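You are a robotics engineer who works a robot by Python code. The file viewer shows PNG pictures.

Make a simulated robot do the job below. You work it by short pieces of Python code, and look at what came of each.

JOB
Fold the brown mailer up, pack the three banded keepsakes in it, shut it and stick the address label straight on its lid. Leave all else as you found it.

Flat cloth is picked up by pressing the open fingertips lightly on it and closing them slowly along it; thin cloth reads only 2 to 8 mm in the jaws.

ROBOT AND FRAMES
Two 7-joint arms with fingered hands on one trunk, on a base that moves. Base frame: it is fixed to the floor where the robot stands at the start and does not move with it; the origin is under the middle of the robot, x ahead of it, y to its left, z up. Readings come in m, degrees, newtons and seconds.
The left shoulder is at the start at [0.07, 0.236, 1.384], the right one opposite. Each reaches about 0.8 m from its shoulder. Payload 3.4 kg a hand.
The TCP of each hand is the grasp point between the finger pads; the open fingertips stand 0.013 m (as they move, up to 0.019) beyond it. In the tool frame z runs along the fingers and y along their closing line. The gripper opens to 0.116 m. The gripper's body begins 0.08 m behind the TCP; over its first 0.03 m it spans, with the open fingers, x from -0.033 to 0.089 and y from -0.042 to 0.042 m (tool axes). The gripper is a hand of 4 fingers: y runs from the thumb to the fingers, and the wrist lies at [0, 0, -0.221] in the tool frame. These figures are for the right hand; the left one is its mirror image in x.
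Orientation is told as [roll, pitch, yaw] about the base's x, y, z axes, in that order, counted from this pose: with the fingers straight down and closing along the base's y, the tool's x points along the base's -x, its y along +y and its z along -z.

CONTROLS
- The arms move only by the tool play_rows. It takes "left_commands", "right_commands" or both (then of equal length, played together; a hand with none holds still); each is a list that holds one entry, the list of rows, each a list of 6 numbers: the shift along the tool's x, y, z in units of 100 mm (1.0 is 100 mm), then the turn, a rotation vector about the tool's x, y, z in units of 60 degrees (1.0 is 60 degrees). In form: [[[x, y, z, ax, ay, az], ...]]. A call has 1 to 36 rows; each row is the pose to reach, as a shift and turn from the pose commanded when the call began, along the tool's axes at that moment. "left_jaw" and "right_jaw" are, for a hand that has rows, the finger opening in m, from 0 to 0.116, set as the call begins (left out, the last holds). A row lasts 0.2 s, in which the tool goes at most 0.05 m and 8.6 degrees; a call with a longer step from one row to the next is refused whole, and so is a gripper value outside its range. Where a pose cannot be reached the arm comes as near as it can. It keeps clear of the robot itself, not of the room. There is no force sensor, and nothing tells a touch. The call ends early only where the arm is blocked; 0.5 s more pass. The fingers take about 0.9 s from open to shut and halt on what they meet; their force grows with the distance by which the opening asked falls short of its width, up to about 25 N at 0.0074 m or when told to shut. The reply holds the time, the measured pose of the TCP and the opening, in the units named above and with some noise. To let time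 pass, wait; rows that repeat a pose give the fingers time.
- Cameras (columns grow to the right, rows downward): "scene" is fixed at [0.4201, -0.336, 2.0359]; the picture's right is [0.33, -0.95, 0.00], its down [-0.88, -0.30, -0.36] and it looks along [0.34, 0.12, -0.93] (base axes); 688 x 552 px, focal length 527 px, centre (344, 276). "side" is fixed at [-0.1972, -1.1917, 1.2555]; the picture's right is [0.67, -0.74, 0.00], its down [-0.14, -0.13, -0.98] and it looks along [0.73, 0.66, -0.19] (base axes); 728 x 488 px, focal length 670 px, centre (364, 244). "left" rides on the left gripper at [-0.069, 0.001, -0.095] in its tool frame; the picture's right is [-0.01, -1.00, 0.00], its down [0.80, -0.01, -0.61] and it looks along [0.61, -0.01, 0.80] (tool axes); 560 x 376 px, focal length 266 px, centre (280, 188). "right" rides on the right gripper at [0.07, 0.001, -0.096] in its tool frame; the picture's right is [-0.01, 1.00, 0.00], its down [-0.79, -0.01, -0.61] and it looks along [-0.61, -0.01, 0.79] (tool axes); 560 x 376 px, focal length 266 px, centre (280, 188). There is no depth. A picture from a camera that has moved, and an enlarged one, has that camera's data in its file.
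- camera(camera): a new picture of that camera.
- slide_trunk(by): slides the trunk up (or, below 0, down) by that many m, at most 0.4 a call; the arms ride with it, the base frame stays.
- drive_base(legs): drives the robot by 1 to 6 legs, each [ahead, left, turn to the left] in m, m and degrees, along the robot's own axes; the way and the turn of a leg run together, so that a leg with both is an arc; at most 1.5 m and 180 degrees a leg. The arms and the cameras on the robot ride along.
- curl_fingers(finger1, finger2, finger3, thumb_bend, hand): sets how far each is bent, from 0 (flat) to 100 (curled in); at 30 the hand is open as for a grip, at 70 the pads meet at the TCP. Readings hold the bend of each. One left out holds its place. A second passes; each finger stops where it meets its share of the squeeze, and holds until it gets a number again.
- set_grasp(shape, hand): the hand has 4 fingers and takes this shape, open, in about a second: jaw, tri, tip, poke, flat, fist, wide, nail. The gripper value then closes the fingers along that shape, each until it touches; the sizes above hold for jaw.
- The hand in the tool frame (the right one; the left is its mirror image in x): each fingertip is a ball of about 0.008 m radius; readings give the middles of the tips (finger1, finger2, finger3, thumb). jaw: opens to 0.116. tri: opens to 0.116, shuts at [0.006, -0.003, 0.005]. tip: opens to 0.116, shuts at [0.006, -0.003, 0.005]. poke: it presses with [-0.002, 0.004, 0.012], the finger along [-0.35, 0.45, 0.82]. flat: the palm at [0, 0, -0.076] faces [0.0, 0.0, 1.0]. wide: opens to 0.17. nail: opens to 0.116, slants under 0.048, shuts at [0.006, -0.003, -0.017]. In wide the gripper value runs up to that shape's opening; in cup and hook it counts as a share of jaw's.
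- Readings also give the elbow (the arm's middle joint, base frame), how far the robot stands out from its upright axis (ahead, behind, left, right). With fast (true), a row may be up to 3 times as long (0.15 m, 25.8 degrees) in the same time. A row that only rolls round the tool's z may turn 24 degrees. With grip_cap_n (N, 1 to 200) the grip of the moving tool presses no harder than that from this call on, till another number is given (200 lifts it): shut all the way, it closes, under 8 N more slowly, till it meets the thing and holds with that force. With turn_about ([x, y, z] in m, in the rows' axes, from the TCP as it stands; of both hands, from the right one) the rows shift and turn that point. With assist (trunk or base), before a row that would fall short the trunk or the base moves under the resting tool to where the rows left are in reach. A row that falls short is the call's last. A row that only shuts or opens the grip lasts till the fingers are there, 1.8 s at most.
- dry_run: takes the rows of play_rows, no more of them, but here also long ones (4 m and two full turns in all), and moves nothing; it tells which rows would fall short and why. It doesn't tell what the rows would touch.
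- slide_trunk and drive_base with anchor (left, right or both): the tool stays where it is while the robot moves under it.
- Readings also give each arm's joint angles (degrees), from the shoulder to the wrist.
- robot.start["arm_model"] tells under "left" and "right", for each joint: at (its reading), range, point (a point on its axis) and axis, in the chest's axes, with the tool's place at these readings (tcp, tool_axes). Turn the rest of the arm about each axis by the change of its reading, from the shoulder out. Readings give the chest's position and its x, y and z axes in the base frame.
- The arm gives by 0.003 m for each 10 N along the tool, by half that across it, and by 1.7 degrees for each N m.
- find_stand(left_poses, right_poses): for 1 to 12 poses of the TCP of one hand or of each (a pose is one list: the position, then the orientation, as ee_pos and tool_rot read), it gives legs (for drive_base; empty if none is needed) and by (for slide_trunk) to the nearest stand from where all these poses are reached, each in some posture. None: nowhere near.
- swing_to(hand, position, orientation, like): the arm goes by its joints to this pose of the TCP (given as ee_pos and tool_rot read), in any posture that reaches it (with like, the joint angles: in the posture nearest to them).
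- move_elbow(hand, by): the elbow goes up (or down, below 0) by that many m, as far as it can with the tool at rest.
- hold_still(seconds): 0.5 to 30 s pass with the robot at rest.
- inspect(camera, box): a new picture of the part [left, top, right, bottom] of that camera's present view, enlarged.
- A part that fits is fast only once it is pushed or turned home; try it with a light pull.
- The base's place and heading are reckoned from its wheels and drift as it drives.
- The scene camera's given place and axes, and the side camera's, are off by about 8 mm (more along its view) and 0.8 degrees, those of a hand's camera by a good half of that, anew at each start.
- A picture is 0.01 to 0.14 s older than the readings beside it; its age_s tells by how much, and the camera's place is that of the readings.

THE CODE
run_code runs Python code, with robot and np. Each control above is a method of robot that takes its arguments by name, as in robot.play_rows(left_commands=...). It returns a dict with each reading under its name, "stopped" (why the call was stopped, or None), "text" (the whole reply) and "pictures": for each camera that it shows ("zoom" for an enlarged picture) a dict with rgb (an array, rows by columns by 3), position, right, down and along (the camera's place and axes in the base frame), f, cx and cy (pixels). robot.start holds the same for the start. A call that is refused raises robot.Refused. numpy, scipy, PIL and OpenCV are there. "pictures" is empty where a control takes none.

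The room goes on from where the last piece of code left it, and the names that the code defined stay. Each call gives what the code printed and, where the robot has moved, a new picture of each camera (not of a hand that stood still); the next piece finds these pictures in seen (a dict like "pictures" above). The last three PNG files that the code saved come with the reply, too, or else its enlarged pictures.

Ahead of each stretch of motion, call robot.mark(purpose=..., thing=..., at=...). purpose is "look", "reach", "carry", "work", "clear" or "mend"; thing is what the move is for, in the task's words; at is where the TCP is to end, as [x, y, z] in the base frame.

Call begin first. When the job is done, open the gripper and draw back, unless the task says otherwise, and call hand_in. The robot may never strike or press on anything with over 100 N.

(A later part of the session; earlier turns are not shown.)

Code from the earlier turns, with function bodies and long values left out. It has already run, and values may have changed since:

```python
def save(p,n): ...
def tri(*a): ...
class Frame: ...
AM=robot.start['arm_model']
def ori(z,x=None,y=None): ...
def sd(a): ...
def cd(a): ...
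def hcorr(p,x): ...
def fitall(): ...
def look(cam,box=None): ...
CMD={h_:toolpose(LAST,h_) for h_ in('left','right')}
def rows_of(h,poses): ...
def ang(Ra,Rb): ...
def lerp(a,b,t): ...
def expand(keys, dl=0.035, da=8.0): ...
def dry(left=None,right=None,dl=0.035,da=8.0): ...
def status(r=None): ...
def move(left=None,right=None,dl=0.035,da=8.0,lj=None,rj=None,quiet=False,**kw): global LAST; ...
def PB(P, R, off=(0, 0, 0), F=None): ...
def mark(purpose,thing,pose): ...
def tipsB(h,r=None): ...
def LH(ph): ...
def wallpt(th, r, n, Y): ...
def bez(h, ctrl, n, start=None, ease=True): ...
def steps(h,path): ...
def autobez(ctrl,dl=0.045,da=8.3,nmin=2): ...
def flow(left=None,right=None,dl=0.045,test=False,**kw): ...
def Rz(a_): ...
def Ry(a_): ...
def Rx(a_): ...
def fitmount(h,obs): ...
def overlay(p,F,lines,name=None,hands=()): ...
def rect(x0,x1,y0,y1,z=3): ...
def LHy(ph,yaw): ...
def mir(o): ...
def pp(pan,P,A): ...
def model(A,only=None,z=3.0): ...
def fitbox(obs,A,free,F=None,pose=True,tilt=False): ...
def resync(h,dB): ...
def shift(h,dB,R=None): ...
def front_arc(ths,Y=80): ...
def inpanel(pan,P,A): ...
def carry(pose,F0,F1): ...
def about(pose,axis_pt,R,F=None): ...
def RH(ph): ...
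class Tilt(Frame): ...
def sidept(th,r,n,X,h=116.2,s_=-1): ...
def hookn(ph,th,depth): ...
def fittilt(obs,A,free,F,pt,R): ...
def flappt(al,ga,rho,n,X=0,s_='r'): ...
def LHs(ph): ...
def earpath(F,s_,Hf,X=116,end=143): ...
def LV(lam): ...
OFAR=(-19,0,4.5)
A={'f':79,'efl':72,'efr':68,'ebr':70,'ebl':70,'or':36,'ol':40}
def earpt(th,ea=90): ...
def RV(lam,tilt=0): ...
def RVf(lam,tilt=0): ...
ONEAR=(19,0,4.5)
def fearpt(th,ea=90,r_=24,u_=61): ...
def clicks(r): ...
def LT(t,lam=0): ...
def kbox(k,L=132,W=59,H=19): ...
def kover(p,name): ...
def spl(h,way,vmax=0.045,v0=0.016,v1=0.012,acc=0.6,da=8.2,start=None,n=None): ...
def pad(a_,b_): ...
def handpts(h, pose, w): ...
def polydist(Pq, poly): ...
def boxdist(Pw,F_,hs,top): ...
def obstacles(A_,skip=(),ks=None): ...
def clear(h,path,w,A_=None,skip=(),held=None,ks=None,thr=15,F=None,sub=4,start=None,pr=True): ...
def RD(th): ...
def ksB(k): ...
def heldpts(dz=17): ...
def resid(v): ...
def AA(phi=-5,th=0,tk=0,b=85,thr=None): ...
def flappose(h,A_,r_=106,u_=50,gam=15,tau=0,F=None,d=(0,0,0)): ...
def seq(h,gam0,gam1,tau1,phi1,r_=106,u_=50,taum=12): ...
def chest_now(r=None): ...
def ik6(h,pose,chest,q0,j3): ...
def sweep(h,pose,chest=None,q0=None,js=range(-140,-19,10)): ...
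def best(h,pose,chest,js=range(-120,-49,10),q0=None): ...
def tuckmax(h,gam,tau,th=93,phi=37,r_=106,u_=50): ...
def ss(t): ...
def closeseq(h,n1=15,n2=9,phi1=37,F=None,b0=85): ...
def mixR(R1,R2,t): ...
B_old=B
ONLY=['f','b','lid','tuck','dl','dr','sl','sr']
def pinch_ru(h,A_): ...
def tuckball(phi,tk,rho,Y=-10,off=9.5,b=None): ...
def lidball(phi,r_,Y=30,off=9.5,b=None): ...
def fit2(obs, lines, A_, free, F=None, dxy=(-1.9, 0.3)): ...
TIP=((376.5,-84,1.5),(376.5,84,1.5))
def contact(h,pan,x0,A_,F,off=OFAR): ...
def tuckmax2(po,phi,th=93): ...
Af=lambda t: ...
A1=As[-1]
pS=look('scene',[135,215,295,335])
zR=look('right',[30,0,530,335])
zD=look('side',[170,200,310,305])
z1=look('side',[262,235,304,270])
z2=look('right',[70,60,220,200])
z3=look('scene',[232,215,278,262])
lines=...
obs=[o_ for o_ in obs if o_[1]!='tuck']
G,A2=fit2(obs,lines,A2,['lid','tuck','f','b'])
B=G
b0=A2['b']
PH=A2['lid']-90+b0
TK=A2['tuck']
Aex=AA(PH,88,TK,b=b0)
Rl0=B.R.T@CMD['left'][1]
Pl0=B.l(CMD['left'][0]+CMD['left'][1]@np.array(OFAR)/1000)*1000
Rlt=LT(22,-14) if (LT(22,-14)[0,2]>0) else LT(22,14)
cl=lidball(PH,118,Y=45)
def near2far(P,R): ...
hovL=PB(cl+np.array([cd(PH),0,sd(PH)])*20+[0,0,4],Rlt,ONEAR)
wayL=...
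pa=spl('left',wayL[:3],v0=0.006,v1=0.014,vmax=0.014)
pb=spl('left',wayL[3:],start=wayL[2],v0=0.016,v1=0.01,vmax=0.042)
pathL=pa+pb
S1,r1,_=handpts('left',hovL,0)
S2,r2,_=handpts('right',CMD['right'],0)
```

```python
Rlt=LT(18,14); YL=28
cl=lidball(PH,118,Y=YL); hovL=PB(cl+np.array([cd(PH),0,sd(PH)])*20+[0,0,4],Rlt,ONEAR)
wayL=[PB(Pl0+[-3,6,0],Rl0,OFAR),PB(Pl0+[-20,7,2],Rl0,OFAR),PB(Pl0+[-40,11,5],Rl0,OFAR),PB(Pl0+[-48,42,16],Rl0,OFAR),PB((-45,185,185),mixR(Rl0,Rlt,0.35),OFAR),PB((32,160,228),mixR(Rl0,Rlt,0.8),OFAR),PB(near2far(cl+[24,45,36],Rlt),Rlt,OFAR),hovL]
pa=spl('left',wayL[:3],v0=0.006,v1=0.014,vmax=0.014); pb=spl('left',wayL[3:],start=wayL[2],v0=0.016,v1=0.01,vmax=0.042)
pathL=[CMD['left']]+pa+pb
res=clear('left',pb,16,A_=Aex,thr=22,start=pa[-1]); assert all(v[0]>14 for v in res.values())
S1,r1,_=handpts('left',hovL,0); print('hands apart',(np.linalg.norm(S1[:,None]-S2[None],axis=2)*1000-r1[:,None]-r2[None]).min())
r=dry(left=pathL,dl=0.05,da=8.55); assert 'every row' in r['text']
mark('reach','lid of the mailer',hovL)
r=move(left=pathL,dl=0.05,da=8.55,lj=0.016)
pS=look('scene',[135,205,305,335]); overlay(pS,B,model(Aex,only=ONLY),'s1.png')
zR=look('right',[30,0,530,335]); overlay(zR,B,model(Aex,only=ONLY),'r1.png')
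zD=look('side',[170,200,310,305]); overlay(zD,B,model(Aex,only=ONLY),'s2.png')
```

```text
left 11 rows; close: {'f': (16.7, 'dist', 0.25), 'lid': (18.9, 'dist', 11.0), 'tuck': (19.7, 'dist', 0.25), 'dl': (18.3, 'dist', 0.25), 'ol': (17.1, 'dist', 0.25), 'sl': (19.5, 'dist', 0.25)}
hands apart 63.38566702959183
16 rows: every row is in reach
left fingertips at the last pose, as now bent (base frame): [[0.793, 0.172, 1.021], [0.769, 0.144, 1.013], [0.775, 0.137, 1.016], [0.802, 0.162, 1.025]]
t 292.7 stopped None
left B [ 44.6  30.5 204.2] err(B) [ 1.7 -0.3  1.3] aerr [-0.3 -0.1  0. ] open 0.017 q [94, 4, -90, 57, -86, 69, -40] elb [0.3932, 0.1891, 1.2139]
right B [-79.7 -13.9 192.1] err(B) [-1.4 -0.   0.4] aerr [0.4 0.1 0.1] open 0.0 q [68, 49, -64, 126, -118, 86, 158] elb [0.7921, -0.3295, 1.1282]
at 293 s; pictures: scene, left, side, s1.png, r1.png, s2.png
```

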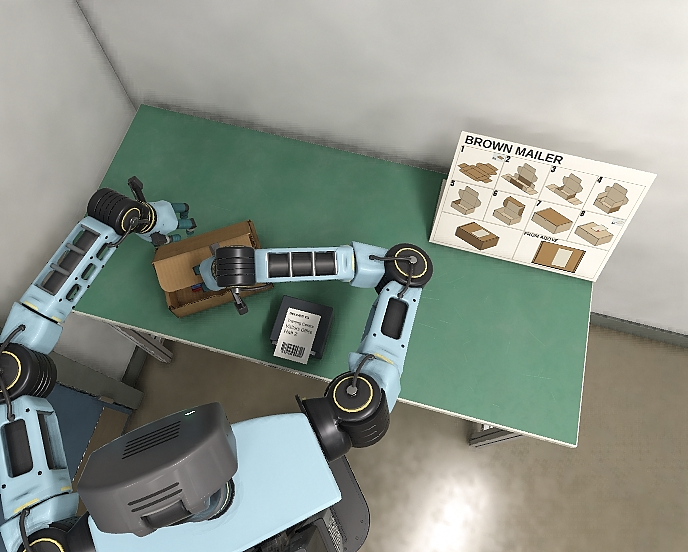

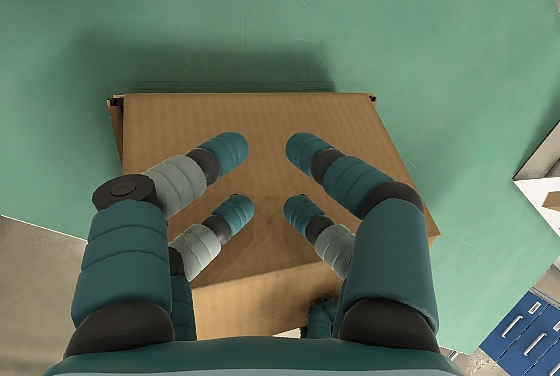

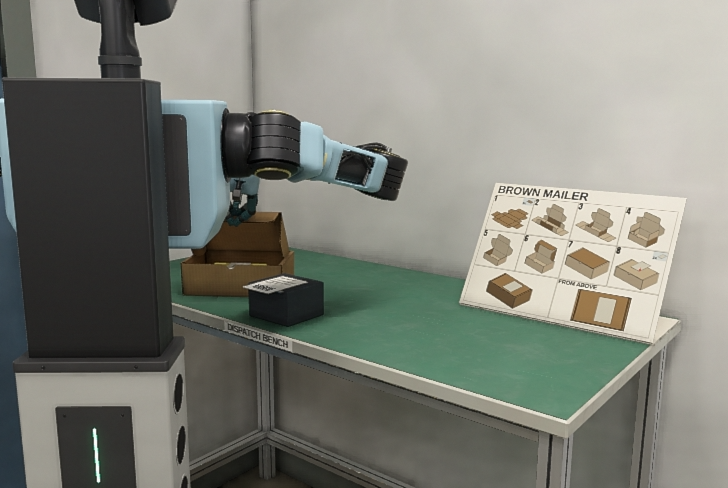

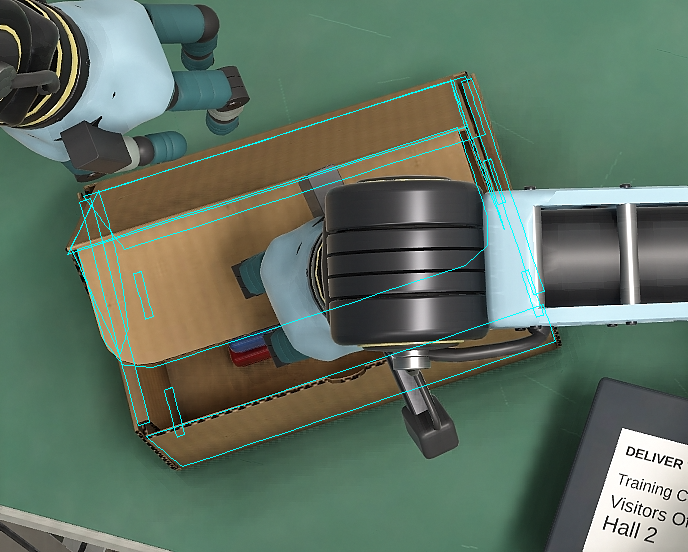

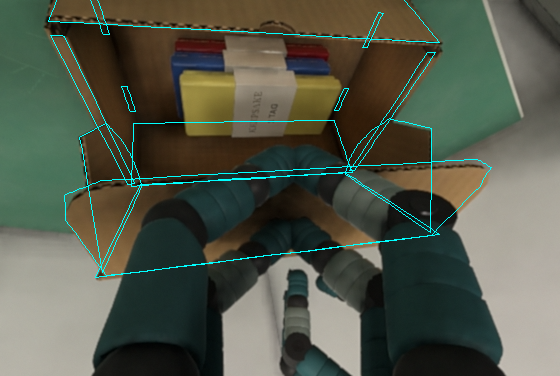

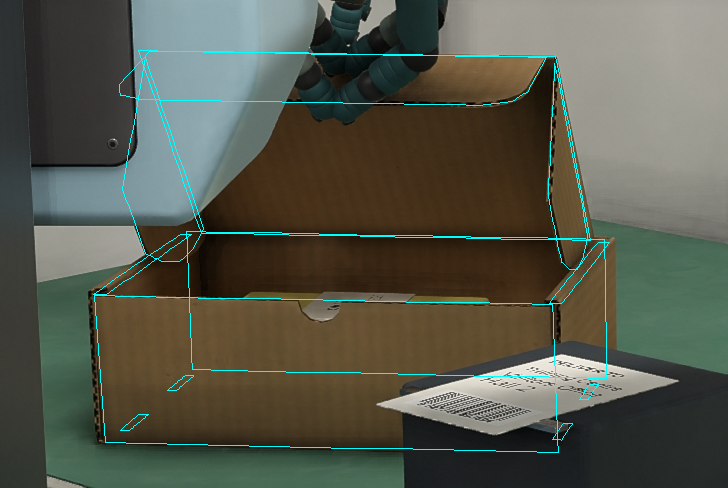

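```python
PH=39.2; TK=62
Rr0=B.R.T@CMD['right'][1]; Rt=Rz(12)@RV(18,10)
Pr0=B.l(CMD['right'][0]+CMD['right'][1]@np.array(OFAR)/1000)*1000; YR=Pr0[1]
d0=Pr0-tuckball(PH,TK,42.4,Y=YR,off=10.5,b=89.7); print(d0)
pathL=[PB(lidball(PH,119,Y=YL,off=23,b=89.7),Rlt,ONEAR),PB(lidball(PH,118,Y=YL,off=14,b=89.7),Rlt,ONEAR)]; pathR=[CMD['right']]*2; As=[AA(PH,88,TK,b=89.7)]*2
n_=12
for i_ in range(1,n_+1):
    t_=i_/n_; tk=TK+(103-TK)*min(1,t_/0.72); ph=PH+(56-PH)*t_**1.9; b_=89.7-3.2*min(1,t_/0.6)
    pathL.append(PB(lidball(ph,118-2*t_,Y=YL,off=12,b=b_),Rlt,ONEAR))
    pathR.append(PB(tuckball(ph,tk,42.4-2.4*t_,Y=YR,off=10.5,b=b_)+d0*max(0,1-3*t_),mixR(Rr0,Rt,t_),OFAR)); As.append(AA(ph,89,tk,b=b_))
Af=lambda t:As[min(int(np.ceil(t))-1,len(As)-1)]
clear('left',pathL,0,A_=Af,sub=1); clear('right',pathR,0,A_=Af,sub=1)
def apart(pl,pr_):
    m_=1e9
    for a_,b_ in zip(pl,pr_):
        S1,r1,_=handpts('left',a_,0); S2,r2,_=handpts('right',b_,0); m_=min(m_,(np.linalg.norm(S1[:,None]-S2[None],axis=2)*1000-r1[:,None]-r2[None]).min())
    return round(m_)
print(steps('left',pathL),steps('right',pathR),'apart',apart(pathL,pathR),'tip',pp('tuck',(376.5,0,0),As[-1]))
r=dry(left=pathL,right=pathR,dl=0.05,da=8.55); assert 'every row' in r['text']
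mark('work','lid of the mailer',pathL[-1])
r=move(left=pathL,right=pathR,dl=0.05,da=8.55,lj=0.0)
A1=As[-1]
pS=look('scene',[135,205,305,335]); overlay(pS,B,model(A1,only=ONLY),'s1.png')
zR=look('right',[30,0,530,335]); overlay(zR,B,model(A1,only=ONLY),'r1.png')
zD=look('side',[170,200,310,305]); overlay(zD,B,model(A1,only=ONLY),'s2.png')
```

```text
[ 1.3613 -0.     -1.049 ]
left 14 rows; close: {'lid': (-0.0, 'dist', 14.0), 'tuck': (7.8, 'prox', 3.0)}
right 14 rows; close: {'lid': (13.7, 'prox', 14.0), 'tuck': (-5.6, 'dist', 2.0)}
(np.float64(0.0099), np.float64(0.0)) (np.float64(0.0066), np.float64(0.8)) apart 44 tip [-69.7468   0.      95.3917]
14 rows: every row is in reach
left fingertips at the last pose, as now bent (base frame): [[0.762, 0.158, 0.977], [0.736, 0.131, 0.968], [0.755, 0.108, 0.979], [0.781, 0.133, 0.987]]
right fingertips at the last pose, as now bent (base frame): [[0.696, 0.029, 0.938], [0.72, 0.056, 0.949], [0.728, 0.05, 0.949], [0.703, 0.024, 0.937]]
t 296.0 stopped None
left B [  9.3  30.8 165.1] err(B) [0.3 0.  1.9] aerr [-0.4 -0.2  0. ] open 0.0 q [91, 10, -93, 72, -90, 65, -31] elb [0.3725, 0.2096, 1.1971]
right B [-87.  -16.2 128.9] err(B) [-1.6 -1.2  1. ] aerr [0.4 0.1 0.2] open 0.0 q [62, 48, -68, 120, -116, 82, 152] elb [0.7869, -0.3289, 1.1104]
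at 296 s; pictures: scene, right, left, side, s1.png, r1.png, s2.png
```

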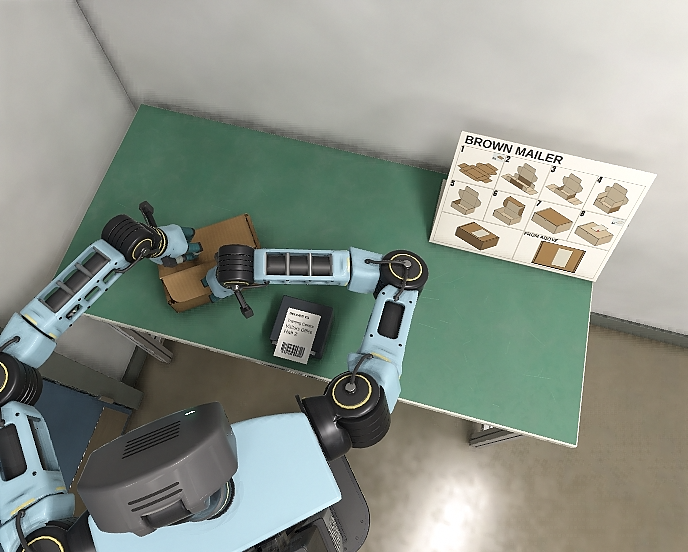

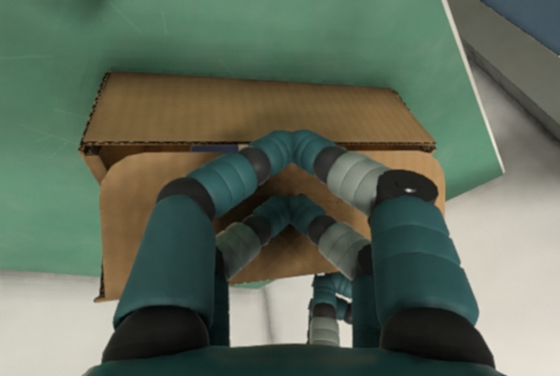

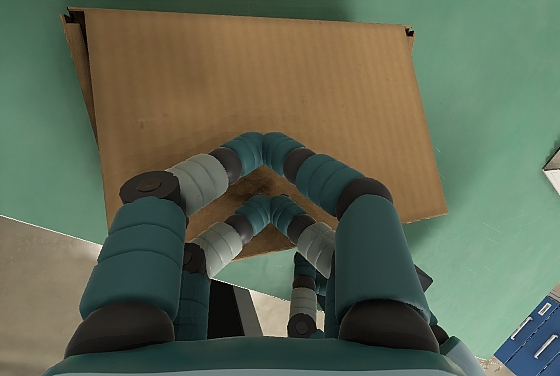

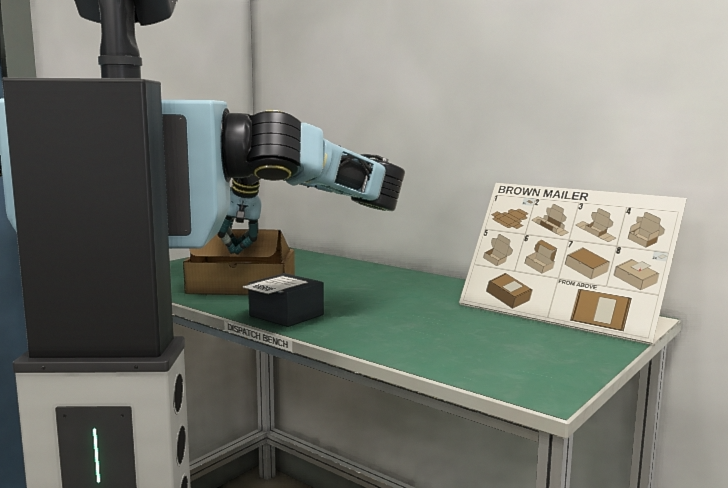

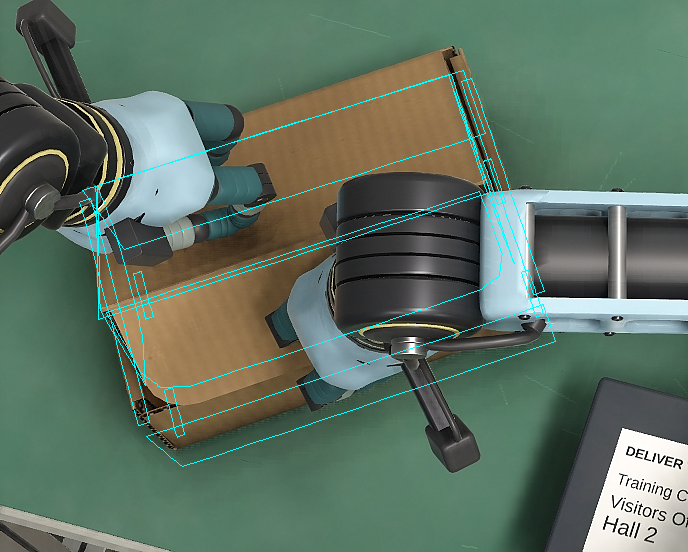

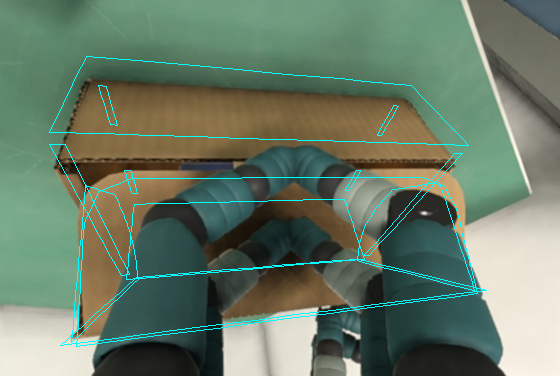

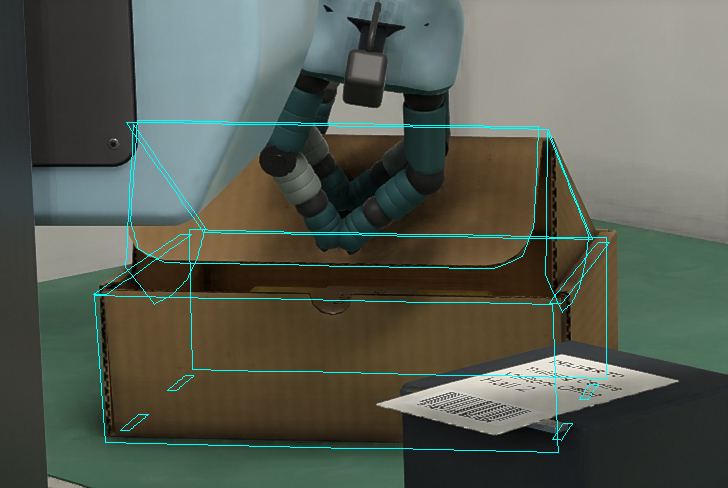

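```python
zL=look('left'); 
obs=[(pS,'f',(-155,116.2,1.5),(139,415)),(pS,'base',(-77.4,121,1),(174,448)),(pS,'lid',(303.5,108.3,0),(99,312)),(zD,'lid',(303.5,-108.3,0),(553,138)),(zD,'f',(-155,-116.2,1.5),(566,293)),(zD,'base',(-77.4,121,1),(106,436)),
     (zR,'f',(-155,-116.2,1.5),(57,162)),(zR,'f',(-155,116.2,1.5),(454,166)),(zR,'base',(-77.4,-121,1),(86,80)),(zL,'lid',(303.5,-108.3,0),(447,213))]
lines=[(zD,'tuck',*TIP,(470,266)),(zD,'tuck',*TIP,(220,262)),(zR,'tuck',*TIP,(140,171)),(zR,'tuck',*TIP,(420,169)),(pS,'lid',(154.8,-100,-0.5),(154.8,100,-0.5),(350,77)),(pS,'tuck',*TIP,(220,395)),(zL,'lid',(154.8,-100,-0.5),(154.8,100,-0.5),(240,16))]
G,A2=fit2(obs,lines,A1,['lid','tuck','f','b'])
print('phi',A2['lid']-90+A2['b'],'tip',pp('tuck',(376.5,0,0),A2),pp('tuck',(376.5,0,3),A2),'wall',pp('f',(-155,0,3),A2))
print(contact('right','tuck',303.5,A2,G),contact('left','lid',154.8,A2,G,ONEAR))
overlay(pS,G,model(A2,only=ONLY),'s1.png'); overlay(zR,G,model(A2,only=ONLY),'r1.png'); overlay(zL,G,model(A2,only=ONLY),'l1.png')
```

```text
shift [17.5  0.1  0.8] {'lid': 59.4, 'tuck': 83.4, 'f': 85.6, 'b': 90.1} res [ 1.9 -1.7 -1.6  0.9  0.3 -1.3  0.3 -1.4 -2.3  1.7  0.5  0.3  3.3  0.  -1.7 -3.3 -0.9  0.1  2.1 -0.2 -0.7 -0.7 -1.4 -1.5 -1.5 -0.5  1.8]
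phi 59.504573891690754 tip [-97.1656   0.      98.1365] [-94.7726   0.      96.3272] wall [-80.8962   0.      80.08  ]
(array([-85.6, -11.2, 130.5]), np.float64(40.2), np.float64(11.8)) (array([-25.1,  28.3, 156.5]), np.float64(126.1), np.float64(14.5))
at 296 s; pictures: s1.png, r1.png, l1.png
```

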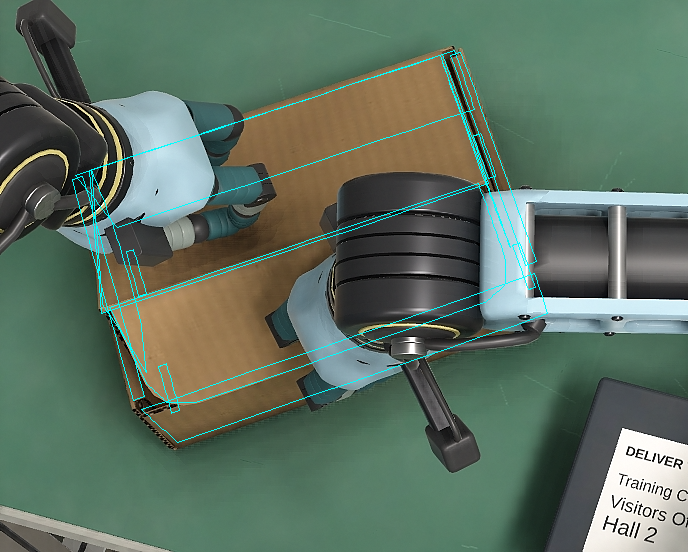

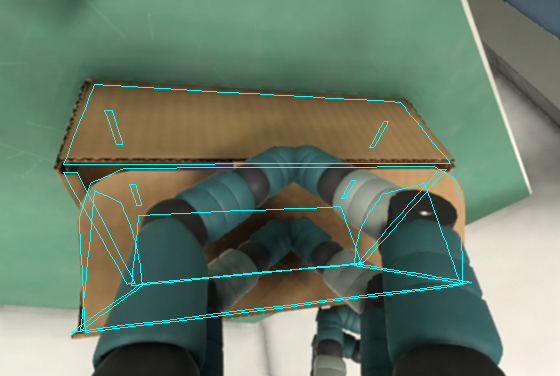

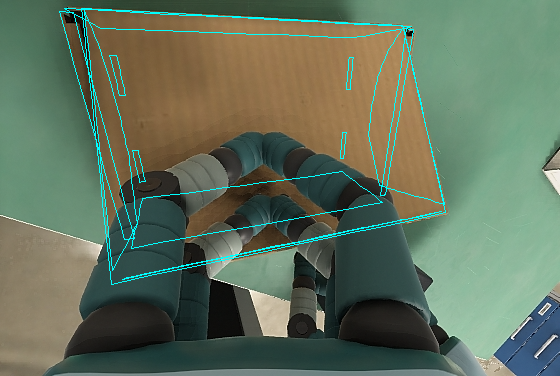

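```python
B=G; b0=90; A['b']=90; A['f']=85.6; PH=59.5; TK=83.4
Rl0=B.R.T@CMD['left'][1]; Rlt=LT(16,22); YL=22
Pl0=B.l(CMD['left'][0]+CMD['left'][1]@np.array(ONEAR)/1000)*1000
nl=np.array([cd(PH),0,sd(PH)])
wayL=[PB(Pl0+[18,-1,1],mixR(Rl0,Rlt,0.15),ONEAR),PB(lidball(PH,55,Y=YL,off=27),mixR(Rl0,Rlt,0.7),ONEAR),PB(lidball(PH,14,Y=YL,off=22),Rlt,ONEAR),PB(lidball(PH,12,Y=YL,off=12.5),Rlt,ONEAR),PB(lidball(PH,12,Y=YL,off=12.5)-[0.5,0,7],Rlt,ONEAR)]
pathL=spl('left',wayL,v0=0.014,v1=0.004,acc=0.55,vmax=0.035)
Aex=AA(PH,88,TK); clear('left',pathL[:-2],0,A_=Aex)
Pr0=B.l(CMD['right'][0]+CMD['right'][1]@np.array(OFAR)/1000)*1000; YR=Pr0[1]; Rt=B.R.T@CMD['right'][1]
d0=Pr0-tuckball(PH,TK,40.2,Y=YR,off=11); print(d0)
pathR=[CMD['right']]*len(pathL); As=[Aex]*len(pathL); n_=5
for i_ in range(1,n_+1):
    t_=i_/n_; tk=TK+(106-TK)*t_; ph=PH-1.0*min(1,2*t_)
    pathR.append(PB(tuckball(ph,tk,40.2-3.4*t_,Y=YR,off=11)+d0,Rt,OFAR)); pathL.append(pathL[-1]); As.append(AA(ph,89,tk))
Af=lambda t:As[min(int(np.ceil(t))-1,len(As)-1)]
clear('right',pathR,0,A_=Af,sub=1)
print(steps('left',pathL),steps('right',pathR),'apart',apart(pathL,pathR),'tip',pp('tuck',(376.5,0,0),As[-1]), best('left',pathL[-1],chest_now(),js=range(-110,-59,10)))
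r=dry(left=pathL,right=pathR,dl=0.05,da=8.55); assert 'every row' in r['text']
mark('work','tuck of the mailer lid',pathR[-1])
r=move(left=pathL,right=pathR,dl=0.05,da=8.55)
A1=As[-1]
pS=look('scene',[135,205,305,335]); overlay(pS,B,model(A1,only=ONLY),'s1.png')
zR=look('right',[30,0,530,335]); overlay(zR,B,model(A1,only=ONLY),'r1.png')
zD=look('side',[170,200,310,305]); overlay(zD,B,model(A1,only=ONLY),'s2.png')
```

```text
left 5 rows; close: {'b': (12.6, 'dist', 5.0), 'lid': (-0.1, 'dist', 0.25), 'tuck': (11.0, 'dist', 0.25)}
[ 0.8483  0.     -0.6182]
right 12 rows; close: {'tuck': (3.5, 'dist', 1.0)}
(np.float64(0.0334), np.float64(2.6)) (np.float64(0.003), np.float64(0.0)) apart 57 tip [-64.5997   0.      87.4527] (np.float64(7.0), [83, -16, -100, 20, -83, 54, -56], [0.44, 0.11, 1.16])
12 rows: every row is in reach
left fingertips at the last pose, as now bent (base frame): [[0.844, 0.208, 0.921], [0.821, 0.18, 0.908], [0.827, 0.173, 0.911], [0.85, 0.201, 0.924]]
right fingertips at the last pose, as now bent (base frame): [[0.707, 0.038, 0.933], [0.731, 0.065, 0.945], [0.739, 0.059, 0.944], [0.714, 0.033, 0.932]]
t 298.8 stopped None
left B [ 89.5  24.3 106.2] err(B) [ 1.7 -0.8  5.5] aerr [-0.3 -0.3  0. ] open 0.0 q [83, -13, -94, 26, -92, 55, -52] elb [0.4361, 0.1231, 1.1621]
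right B [-92.1 -15.2 123.7] err(B) [-2.8 -1.7  0.7] aerr [ 0.3  0.3 -0.2] open 0.0 q [62, 46, -68, 116, -116, 82, 150] elb [0.7841, -0.3241, 1.1091]
at 299 s; pictures: scene, right, left, side, s1.png, r1.png, s2.png
```

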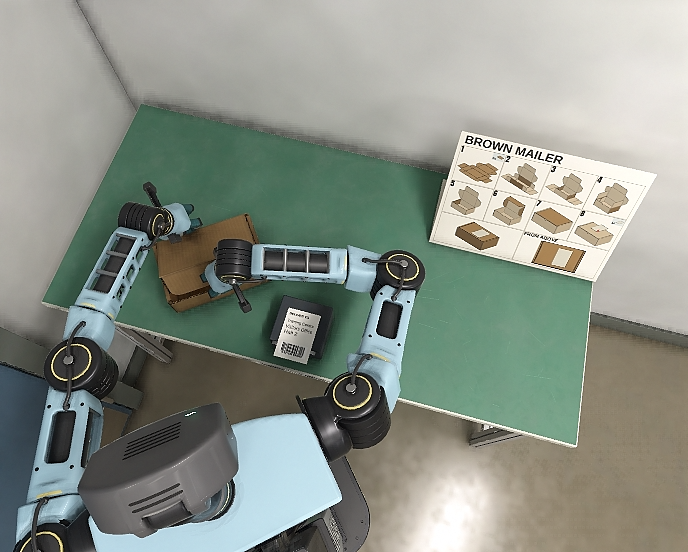

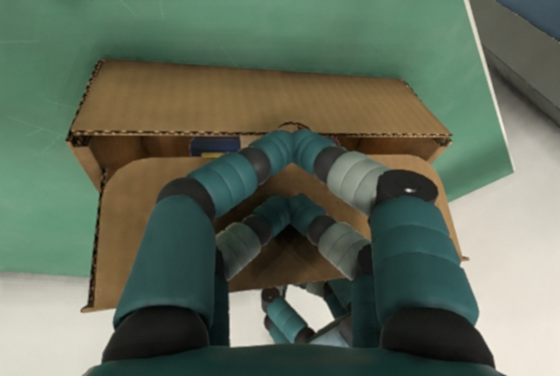

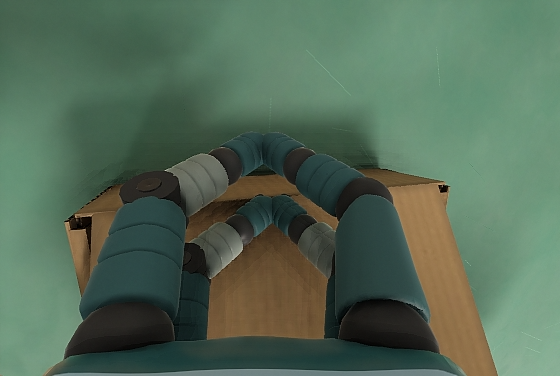

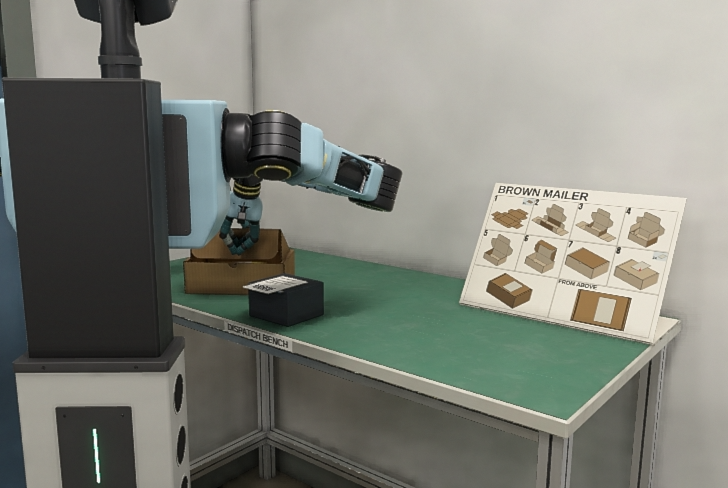

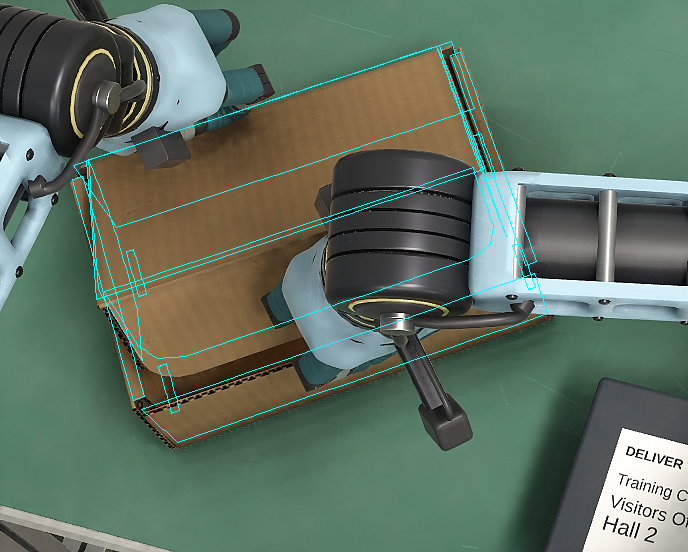

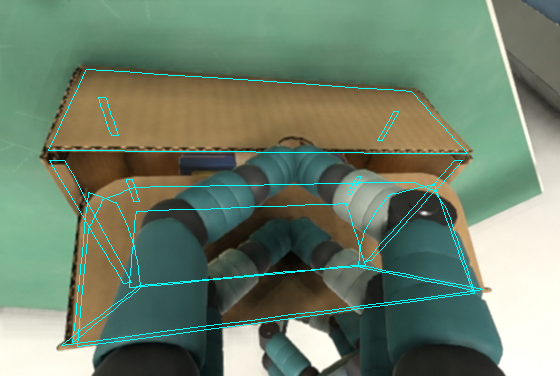

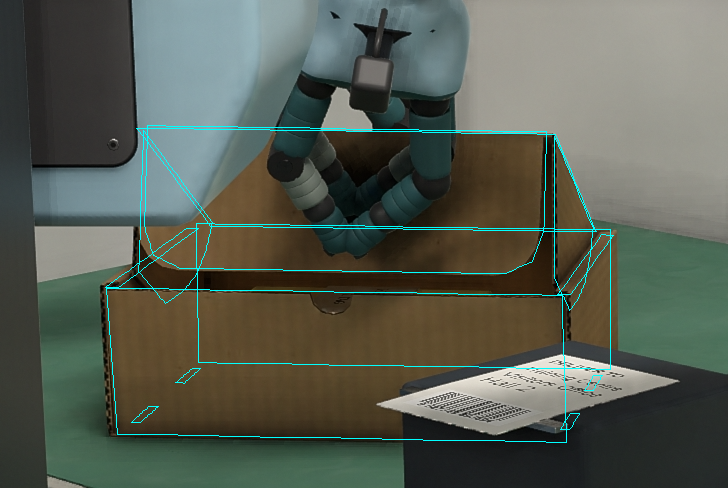

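```python
obs=[(pS,'f',(-155,116.2,1.5),(139,415)),(pS,'base',(-77.4,121,1),(174,448)),(pS,'lid',(303.5,108.3,0),(98,306)),(zD,'lid',(303.5,-108.3,0),(556,135)),(zD,'f',(-155,-116.2,1.5),(566,293)),(zD,'base',(-77.4,121,1),(106,436)),
     (zR,'f',(-155,-116.2,1.5),(43,154)),(zR,'f',(-155,116.2,1.5),(471,154)),(zR,'base',(-77.4,-121,1),(79,67)),(zR,'lid',(303.5,-108.3,0),(58,349)),(zR,'lid',(303.5,108.3,0),(492,290))]
lines=[(zD,'tuck',*TIP,(470,273)),(zD,'tuck',*TIP,(220,269)),(zR,'tuck',(376.5,-84,0),(376.5,84,0),(140,179)),(zR,'tuck',(376.5,-84,0),(376.5,84,0),(410,173)),(pS,'lid',(154.8,-100,-0.5),(154.8,100,-0.5),(350,79)),(pS,'tuck',(376.5,-84,0),(376.5,84,0),(230,362))]
G,A2=fit2(obs,lines,A1,['lid','tuck','f','b'])
print('phi',A2['lid']-90+A2['b'],'tip',pp('tuck',(376.5,0,0),A2),'wall',pp('f',(-155,0,3),A2))
H_=pp('b',(154.8,0,1.5),A2); print('radii',np.linalg.norm(pp('tuck',(376.5,0,0),A2)-H_),np.linalg.norm(pp('f',(-155,0,3),A2)-H_))
print(contact('right','tuck',303.5,A2,G),contact('left','lid',154.8,A2,G,ONEAR))
```

```text
shift [1.1 0.4 0.6] {'lid': 58.9, 'tuck': 103.9, 'f': 85.5, 'b': 89.8} res [ 2.4 -1.7 -1.2  0.9 -0.   0.  -0.6 -2.4 -1.4  1.2  0.9  0.4  3.3 -1.6 -1.6 -1.8 -1.7  0.5 -0.5  0.6  0.5  0.2 -0.8 -1.2 -1.4 -0.9  1.4  1. ]
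phi 58.67116284977803 tip [-73.752    0.      88.1272] wall [-80.9481   0.      80.0769]
radii 150.5661555726511 157.5428083059618
(array([-74.1, -11.5, 125.2]), np.float64(37.7), np.float64(13.0)) (array([72.7, 19.9, 95.3]), np.float64(11.2), np.float64(11.0))
at 299 s; pictures: none, as the robot has not moved
```

```python
Hw=G.w(H_/1000); Hb=B.l(Hw)*1000
Pr0=B.l(CMD['right'][0]+CMD['right'][1]@np.array(OFAR)/1000)*1000; v_=Pr0-Hb; rad=np.hypot(v_[0],v_[2]); a0=np.degrees(np.arctan2(-v_[0],v_[2]))
pathR=[]
for t_ in np.linspace(0,1,6)[1:]:
    a_=a0+11*t_; rr=rad+np.interp(t_,[0,0.4,1],[0,-0.7,0.5]); pathR.append(PB((Hb[0]-rr*sd(a_),Pr0[1],Hb[2]+rr*cd(a_)),Rt,OFAR))
print([np.round(B.l(q_[0]+q_[1]@np.array(OFAR)/1000)*1000,1) for q_ in pathR]); clear('right',pathR,0,A_=AA(70,89,103),skip=('tuck','lid'))
mark('work','tuck of the mailer lid',pathR[-1])
r=move(right=pathR,dl=0.05,da=8.55)
A1=AA(69.5,89,103)
pS=look('scene',[135,205,305,335]); overlay(pS,B,model(A1,only=ONLY),'s1.png')
zR=look('right',[30,0,530,335]); save(zR,'r1.png')
zD=look('side',[170,200,310,305]); overlay(zD,B,model(A1,only=ONLY),'s2.png')
```

```text
[array([-71.3, -10. , 118.8]), array([-72.4, -10. , 112.9]), array([-73.9, -10. , 107.2]), array([-75.2, -10. , 101.4]), array([-76.4, -10. ,  95.6])]
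right 5 rows; close: {'f': (6.1, 'dist', 5.0)}
t 300.4 stopped None
left B [ 89.   24.2 105.7] err(B) [ 1.3 -0.9  5. ] aerr [-0.3 -0.2  0. ] open 0.0 q [83, -13, -94, 26, -91, 55, -52] elb [0.437, 0.1192, 1.1601]
right B [-95.8 -13.6  96.3] err(B) [-0.3 -0.1  2.3] aerr [ 0.3  0.1 -0.1] open 0.0 q [60, 47, -70, 116, -120, 78, 151] elb [0.7827, -0.3299, 1.1008]
at 300 s; pictures: scene, right, side, s1.png, r1.png, s2.png
```

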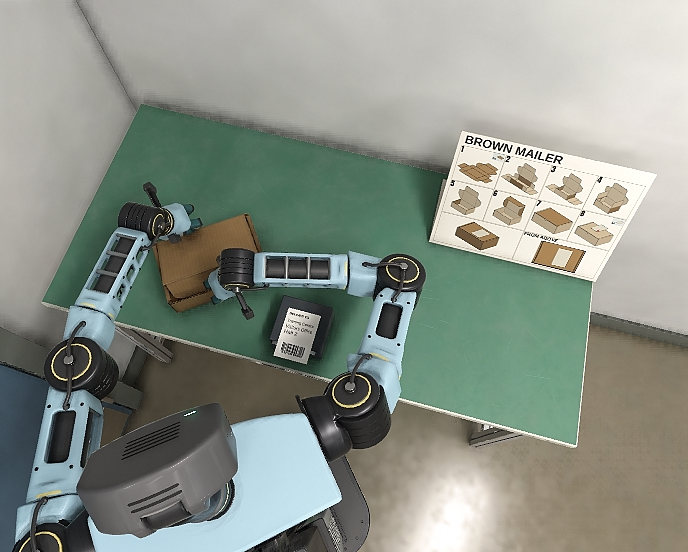

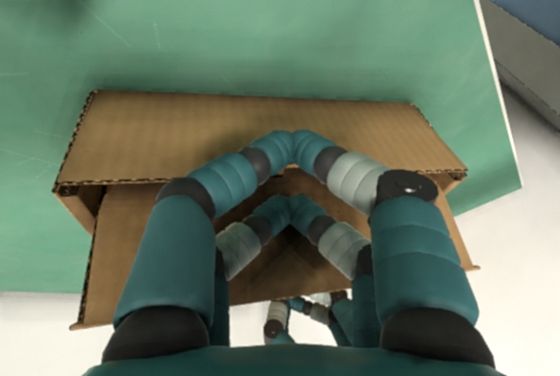

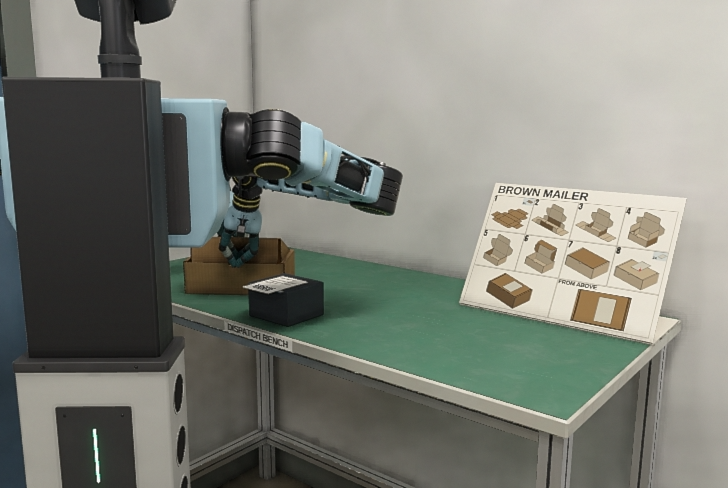

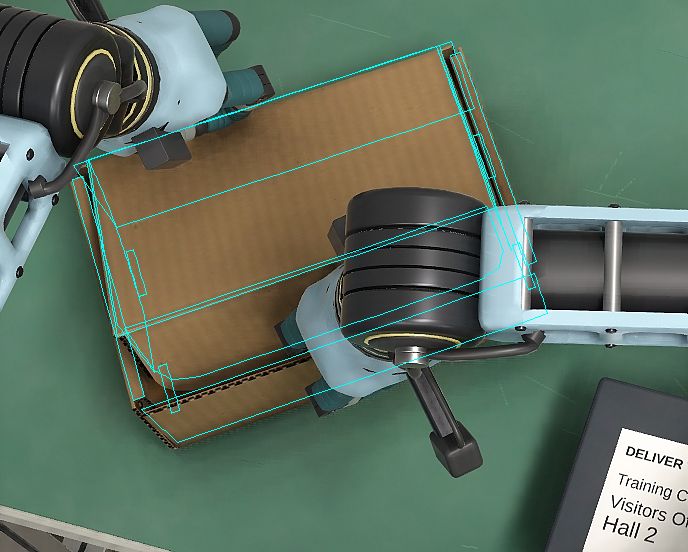

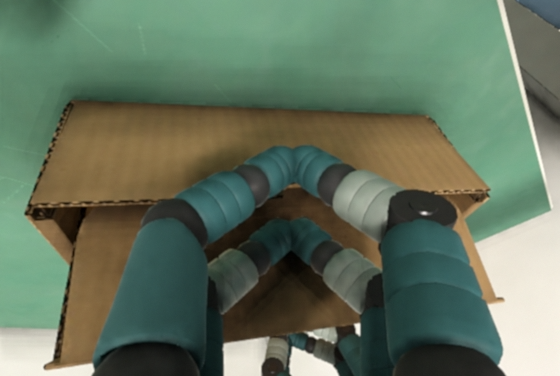

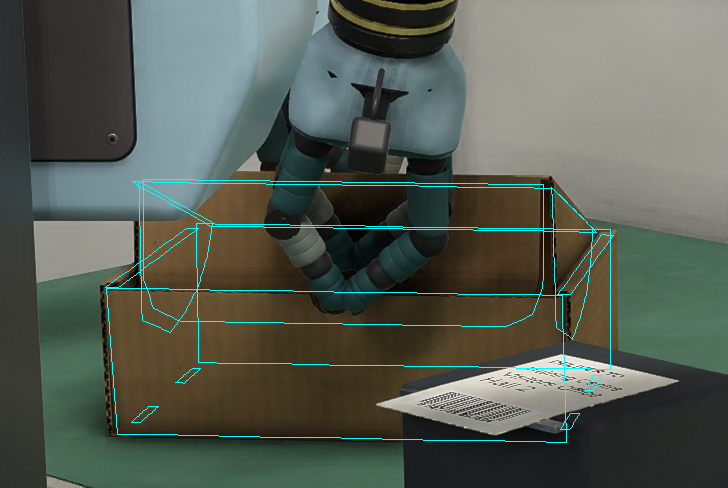

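```python
pLab=look('scene',[260,285,360,370]); zLab=look('side',[235,262,335,329]); save(pLab,'lab.png'); save(zLab,'lab2.png')
```

```text
at 300 s; pictures: lab.png, lab2.png
```

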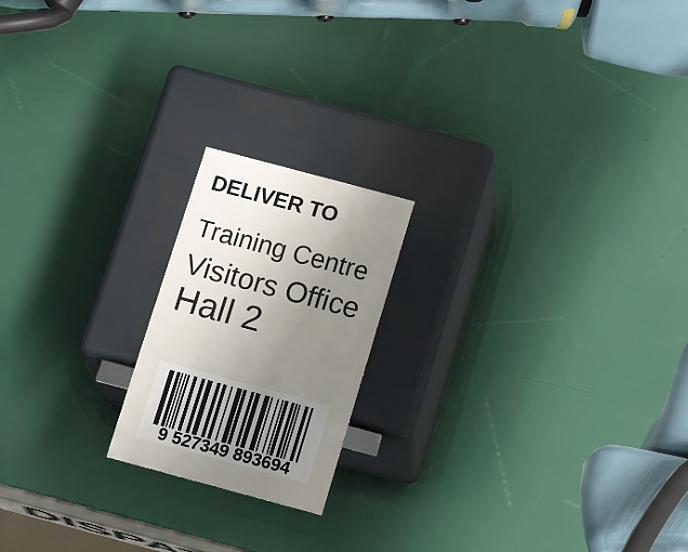

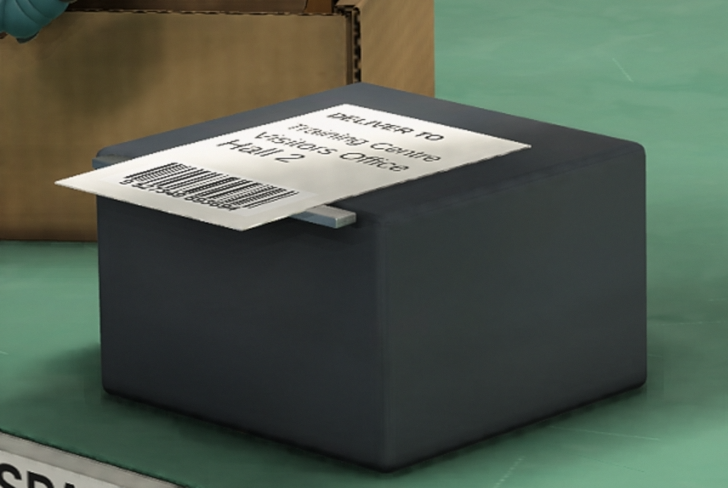

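```python
cs={'nl':((107,458),(55,182)),'nr':((323,515),(242,230)),'fr':((415,202),(532,147)),'fl':((205,147),(345,104)),'bar_nr':((376,456),(337,220)),'bar_fr':((381,434),(356,212))}
LC={}
for k,(a_,b_) in cs.items():
    X_,e_=tri((pLab,*a_),(zLab,*b_)); LC[k]=X_; print(k,np.round(X_,4),e_)
ex=(LC['fl']+LC['fr']-LC['nl']-LC['nr'])/2; ey=(LC['fl']+LC['nl']-LC['fr']-LC['nr'])/2
print(np.linalg.norm(ex),np.linalg.norm(ey),np.degrees(np.arctan2(ex[1],ex[0])),np.degrees(np.arctan2(ey[1],ey[0])))
ODO=B_old.R@np.array([-0.0019,0.0003,0])
nm=(LC['nl']+LC['nr'])/2+ODO
LF=Frame(np.array([nm[0],nm[1],np.mean([LC[k][2] for k in('nl','nr','fl','fr')])]),np.degrees(np.arctan2(ex[1],ex[0]))); print(LF.o,LF.yaw,'bar',LF.l(LC['bar_nr']+ODO)*1000,LF.l(LC['bar_fr']+ODO)*1000)
def allik(h,pose,chest=None,n=14,seed=0):
    chest=chest or chest_now(); rg=np.array(AM[h]['range']); out=[]
    for j3 in(-130,-110,-90,-70,-50,-30,-10):
        for q0 in([40,40,j3,100,-100,60,0],[0,60,j3,120,-100,-50,0]):
            q,e,el=ik6(h,pose,chest,q0,j3)
            if e>1e-3: continue
            for qq in(q,q+[0,0,0,0,180,-2*q[5],180]):
                qq=(qq+180)%360-180; m_=min((qq-rg[:,0]).min(),(rg[:,1]-qq).min())
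                if m_>5 and not any(np.abs(qq-o_[1]).max()<3 for o_ in out): out.append((round(m_),np.round(qq).astype(int),np.round(el,2)))
    return sorted(out,key=lambda o_:-o_[0])
def labR(psi,camleft,h,pitch=0):
    z_=np.array([cd(psi)*cd(pitch),sd(psi)*cd(pitch),-sd(pitch)]); l_=np.array([-sd(psi),cd(psi),0]); sx=(1 if h=='right' else -1)*(1 if camleft else -1)
    return ori(z_,x=sx*l_)
for h_,psis in(('right',(30,60,90)),('left',(0,-30,-60))):
    for psi in psis:
        for camleft in(True,False):
            R_=labR(psi,camleft,h_); pk_=PB((12,0,0),R_,(0,0,4.5),LF); ly=PB((-45,0,122),Ry(23)@R_,(0,0,4.5))
            print(h_,psi,'cam left' if camleft else 'cam right')
            for nm_,po in(('pick',pk_),('lay',ly)):
                o_=allik(h_,po); print('    ',nm_,[(x_[0],x_[1].tolist()) for x_ in o_ if -100<=x_[1][2]<=-45][:3])
```

```text
nl [ 0.6122 -0.1155  0.8937] [0.0002, 0.0002]
nr [ 0.618  -0.1915  0.8933] [0.0001, 0.0001]
fr [ 0.7323 -0.1832  0.8937] [0.0003, 0.0003]
fl [ 0.7266 -0.1066  0.8942] [0.0002, 0.0002]
bar_nr [ 0.6431 -0.2014  0.893 ] [0.0001, 0.0001]
bar_fr [ 0.6508 -0.2005  0.8936] [0.0001, 0.0001]
0.11465240084662577 0.07652143231004219 4.31033256164087 94.314946782821
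[ 0.6135 -0.1546  0.8937] 4.31033256164087 bar [ 24.341  -49.9165  -0.7037] [ 32.0064 -49.5465  -0.1163]
right 30 cam left
     pick [(19, [-24, 48, -70, 125, 81, 90, -74]), (19, [-24, 48, -70, 125, -99, -90, 106]), (19, [-43, 39, -50, 125, 71, 75, -71])]
     lay [(20, [56, 60, -90, 124, -17, -39, 100]), (20, [38, 58, -70, 124, -12, -37, 86]), (20, [20, 52, -50, 124, -4, -35, 68])]
right 30 cam right
     pick [(19, [-24, 48, -70, 125, 81, 90, 106]), (19, [-24, 48, -70, 125, -99, -90, -74]), (19, [-43, 39, -50, 125, 71, 75, 109])]
     lay [(20, [56, 60, -90, 124, -17, -39, -80]), (20, [38, 58, -70, 124, -12, -37, -94]), (20, [20, 52, -50, 124, -4, -35, -112])]
right 60 cam left
     pick [(15, [-3, 73, -90, 129, 77, 76, -54]), (15, [-3, 73, -90, 129, -103, -76, 126]), (15, [-21, 72, -70, 129, 73, 71, -53])]
     lay [(40, [58, 63, -90, 104, 25, 16, 59]), (40, [41, 61, -70, 104, -7, 15, 86]), (40, [26, 56, -50, 104, -41, 19, 114])]
right 60 cam right
     pick [(15, [-3, 73, -90, 129, 77, 76, 126]), (15, [-3, 73, -90, 129, -103, -76, -54]), (15, [-21, 72, -70, 129, 73, 71, 127])]
     lay [(40, [58, 63, -90, 104, 25, 16, -121]), (40, [41, 61, -70, 104, -7, 15, -94]), (40, [26, 56, -50, 104, -41, 19, -67])]
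right 90 cam left
     pick [(21, [10, 87, -90, 123, 49, 58, -19]), (21, [-10, 87, -70, 123, 48, 57, -18]), (21, [-29, 86, -50, 123, 47, 56, -17])]
     lay [(51, [60, 45, -90, 66, 3, 64, 82]), (50, [48, 43, -70, 66, -13, 65, 90]), (47, [38, 39, -50, 66, -30, 68, 98])]
right 90 cam right
     pick [(21, [10, 87, -90, 123, -131, -58, -19]), (21, [-10, 87, -70, 123, -132, -57, -18]), (21, [-29, 86, -50, 123, -133, -56, -17])]
     lay [(51, [60, 45, -90, 66, 3, 64, -98]), (50, [48, 43, -70, 66, -13, 65, -90]), (47, [38, 39, -50, 66, -30, 68, -82])]
left 0 cam left
     pick [(36, [5, 13, -90, 102, 95, 49, 90]), (36, [5, 13, -90, 102, -85, -49, -90]), (32, [-17, 9, -70, 102, 75, 30, 93])]
     lay [(26, [56, 3, -90, 94, -11, -86, -92]), (22, [34, -1, -70, 94, -30, -79, -111]), (14, [34, -1, -70, 94, 150, 79, 69])]
left 0 cam right
     pick [(36, [5, 13, -90, 102, 95, 49, -90]), (36, [5, 13, -90, 102, -85, -49, 90]), (32, [-17, 9, -70, 102, 75, 30, -87])]
     lay [(26, [56, 3, -90, 94, -11, -86, 88]), (22, [34, -1, -70, 94, -30, -79, 69]), (14, [34, -1, -70, 94, 150, 79, -111])]
left -30 cam left
     pick [(36, [22, 26, -90, 108, 91, 18, 113]), (36, [22, 26, -90, 108, -89, -18, -67]), (34, [-18, 11, -50, 108, -92, 20, -94])]
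     lay [(39, [58, 24, -90, 105, -9, -47, -91]), (39, [38, 21, -70, 105, -7, -44, -114]), (30, [19, 10, -50, 105, -3, -42, -142])]
left -30 cam right
     pick [(36, [22, 26, -90, 108, 91, 18, -67]), (36, [22, 26, -90, 108, -89, -18, 113]), (36, [2, 22, -70, 108, 18, 2, -8])]
     lay [(39, [58, 24, -90, 105, -9, -47, 89]), (39, [38, 21, -70, 105, -7, -44, 66]), (33, [19, 10, -50, 105, -3, -42, 38])]
left -60 cam left
     pick [(46, [39, 23, -90, 95, -19, 27, -124]), (44, [21, 21, -70, 95, -54, 35, -101]), (38, [21, 21, -70, 95, 126, -35, 79])]
     lay [(53, [60, 31, -90, 91, 18, 4, -115]), (52, [45, 29, -70, 91, -76, 12, -34]), (44, [30, 21, -50, 91, -95, 26, -30])]
left -60 cam right
     pick [(46, [39, 23, -90, 95, -19, 27, 56]), (44, [21, 21, -70, 95, -54, 35, 79]), (38, [21, 21, -70, 95, 126, -35, -101])]
     lay [(53, [60, 31, -90, 91, 18, 4, 65]), (52, [45, 29, -70, 91, 104, -12, -34]), (44, [30, 21, -50, 91, 85, -26, -30])]
at 300 s; pictures: none, as the robot has not moved
```

```python
B=Frame(B.w(np.array([0.0008,0.0003,0])),B.yaw+0.4); PH=68
Rl0=B.R.T@CMD['left'][1]; Rlt=LT(15,12); YL=28
Pl0=B.l(CMD['left'][0]+CMD['left'][1]@np.array(ONEAR)/1000)*1000
wayL=[PB(Pl0+[1,0,20],mixR(Rl0,Rlt,0.1),ONEAR),PB(lidball(PH,50,Y=YL,off=28),mixR(Rl0,Rlt,0.6),ONEAR),PB(lidball(PH,98,Y=YL,off=25),Rlt,ONEAR),PB(lidball(PH,105,Y=YL,off=13),Rlt,ONEAR)]
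pa=spl('left',wayL,v0=0.012,v1=0.010,acc=0.55,vmax=0.035)
pb=[PB(lidball(ph,105-3*(ph-PH)/22,Y=YL,off=of),Rlt,ONEAR) for ph,of in[(71,10),(75,9),(79,8.5),(83,8),(87,7),(90,5.5),(90,4.5)]]
pathL=pa+pb
Pr0=B.l(CMD['right'][0]+CMD['right'][1]@np.array(OFAR)/1000)*1000
wayR=[PB(Pr0+[-16,-2,4],Rt,OFAR),PB((-112,-55,130),Rt,OFAR),PB((-85,-140,165),Rt,OFAR),PB((-40,-185,172),Rt,OFAR)]
pr_=spl('right',wayR,v0=0.012,v1=0.014,n=len(pb)+1)
pathR=[CMD['right']]*(len(pa)-1)+pr_
pathL=pathL+[pathL[-1]]*(len(pathR)-len(pathL))
print(len(pa),len(pathL),len(pathR),steps('left',pathL),steps('right',pathR),'apart',apart(pathL,pathR))
clear('left',pa,0,A_=AA(PH,89,100)); clear('right',pr_,0,A_=AA(PH,89,100),thr=25)
r=dry(left=pathL,right=pathR,dl=0.05,da=8.55)
```

```text
6 13 13 (np.float64(0.0289), np.float64(3.2)) (np.float64(0.0397), np.float64(0.3)) apart 51
left 6 rows; close: {'b': (6.2, 'dist', 0.25), 'lid': (-4.0, 'dist', 0.25)}
right 8 rows; close: {'f': (5.3, 'dist', 0.25), 'lid': (17.8, 'prox', 0.25), 'tuck': (5.4, 'dist', 0.25)}
13 rows: every row is in reach
left fingertips at the last pose, as now bent (base frame): [[0.769, 0.15, 0.91], [0.744, 0.122, 0.903], [0.75, 0.115, 0.905], [0.775, 0.143, 0.912]]
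right fingertips at the last pose, as now bent (base frame): [[0.845, -0.074, 0.98], [0.869, -0.047, 0.992], [0.876, -0.054, 0.991], [0.852, -0.08, 0.979]]
at 300 s; pictures: scene, side
```

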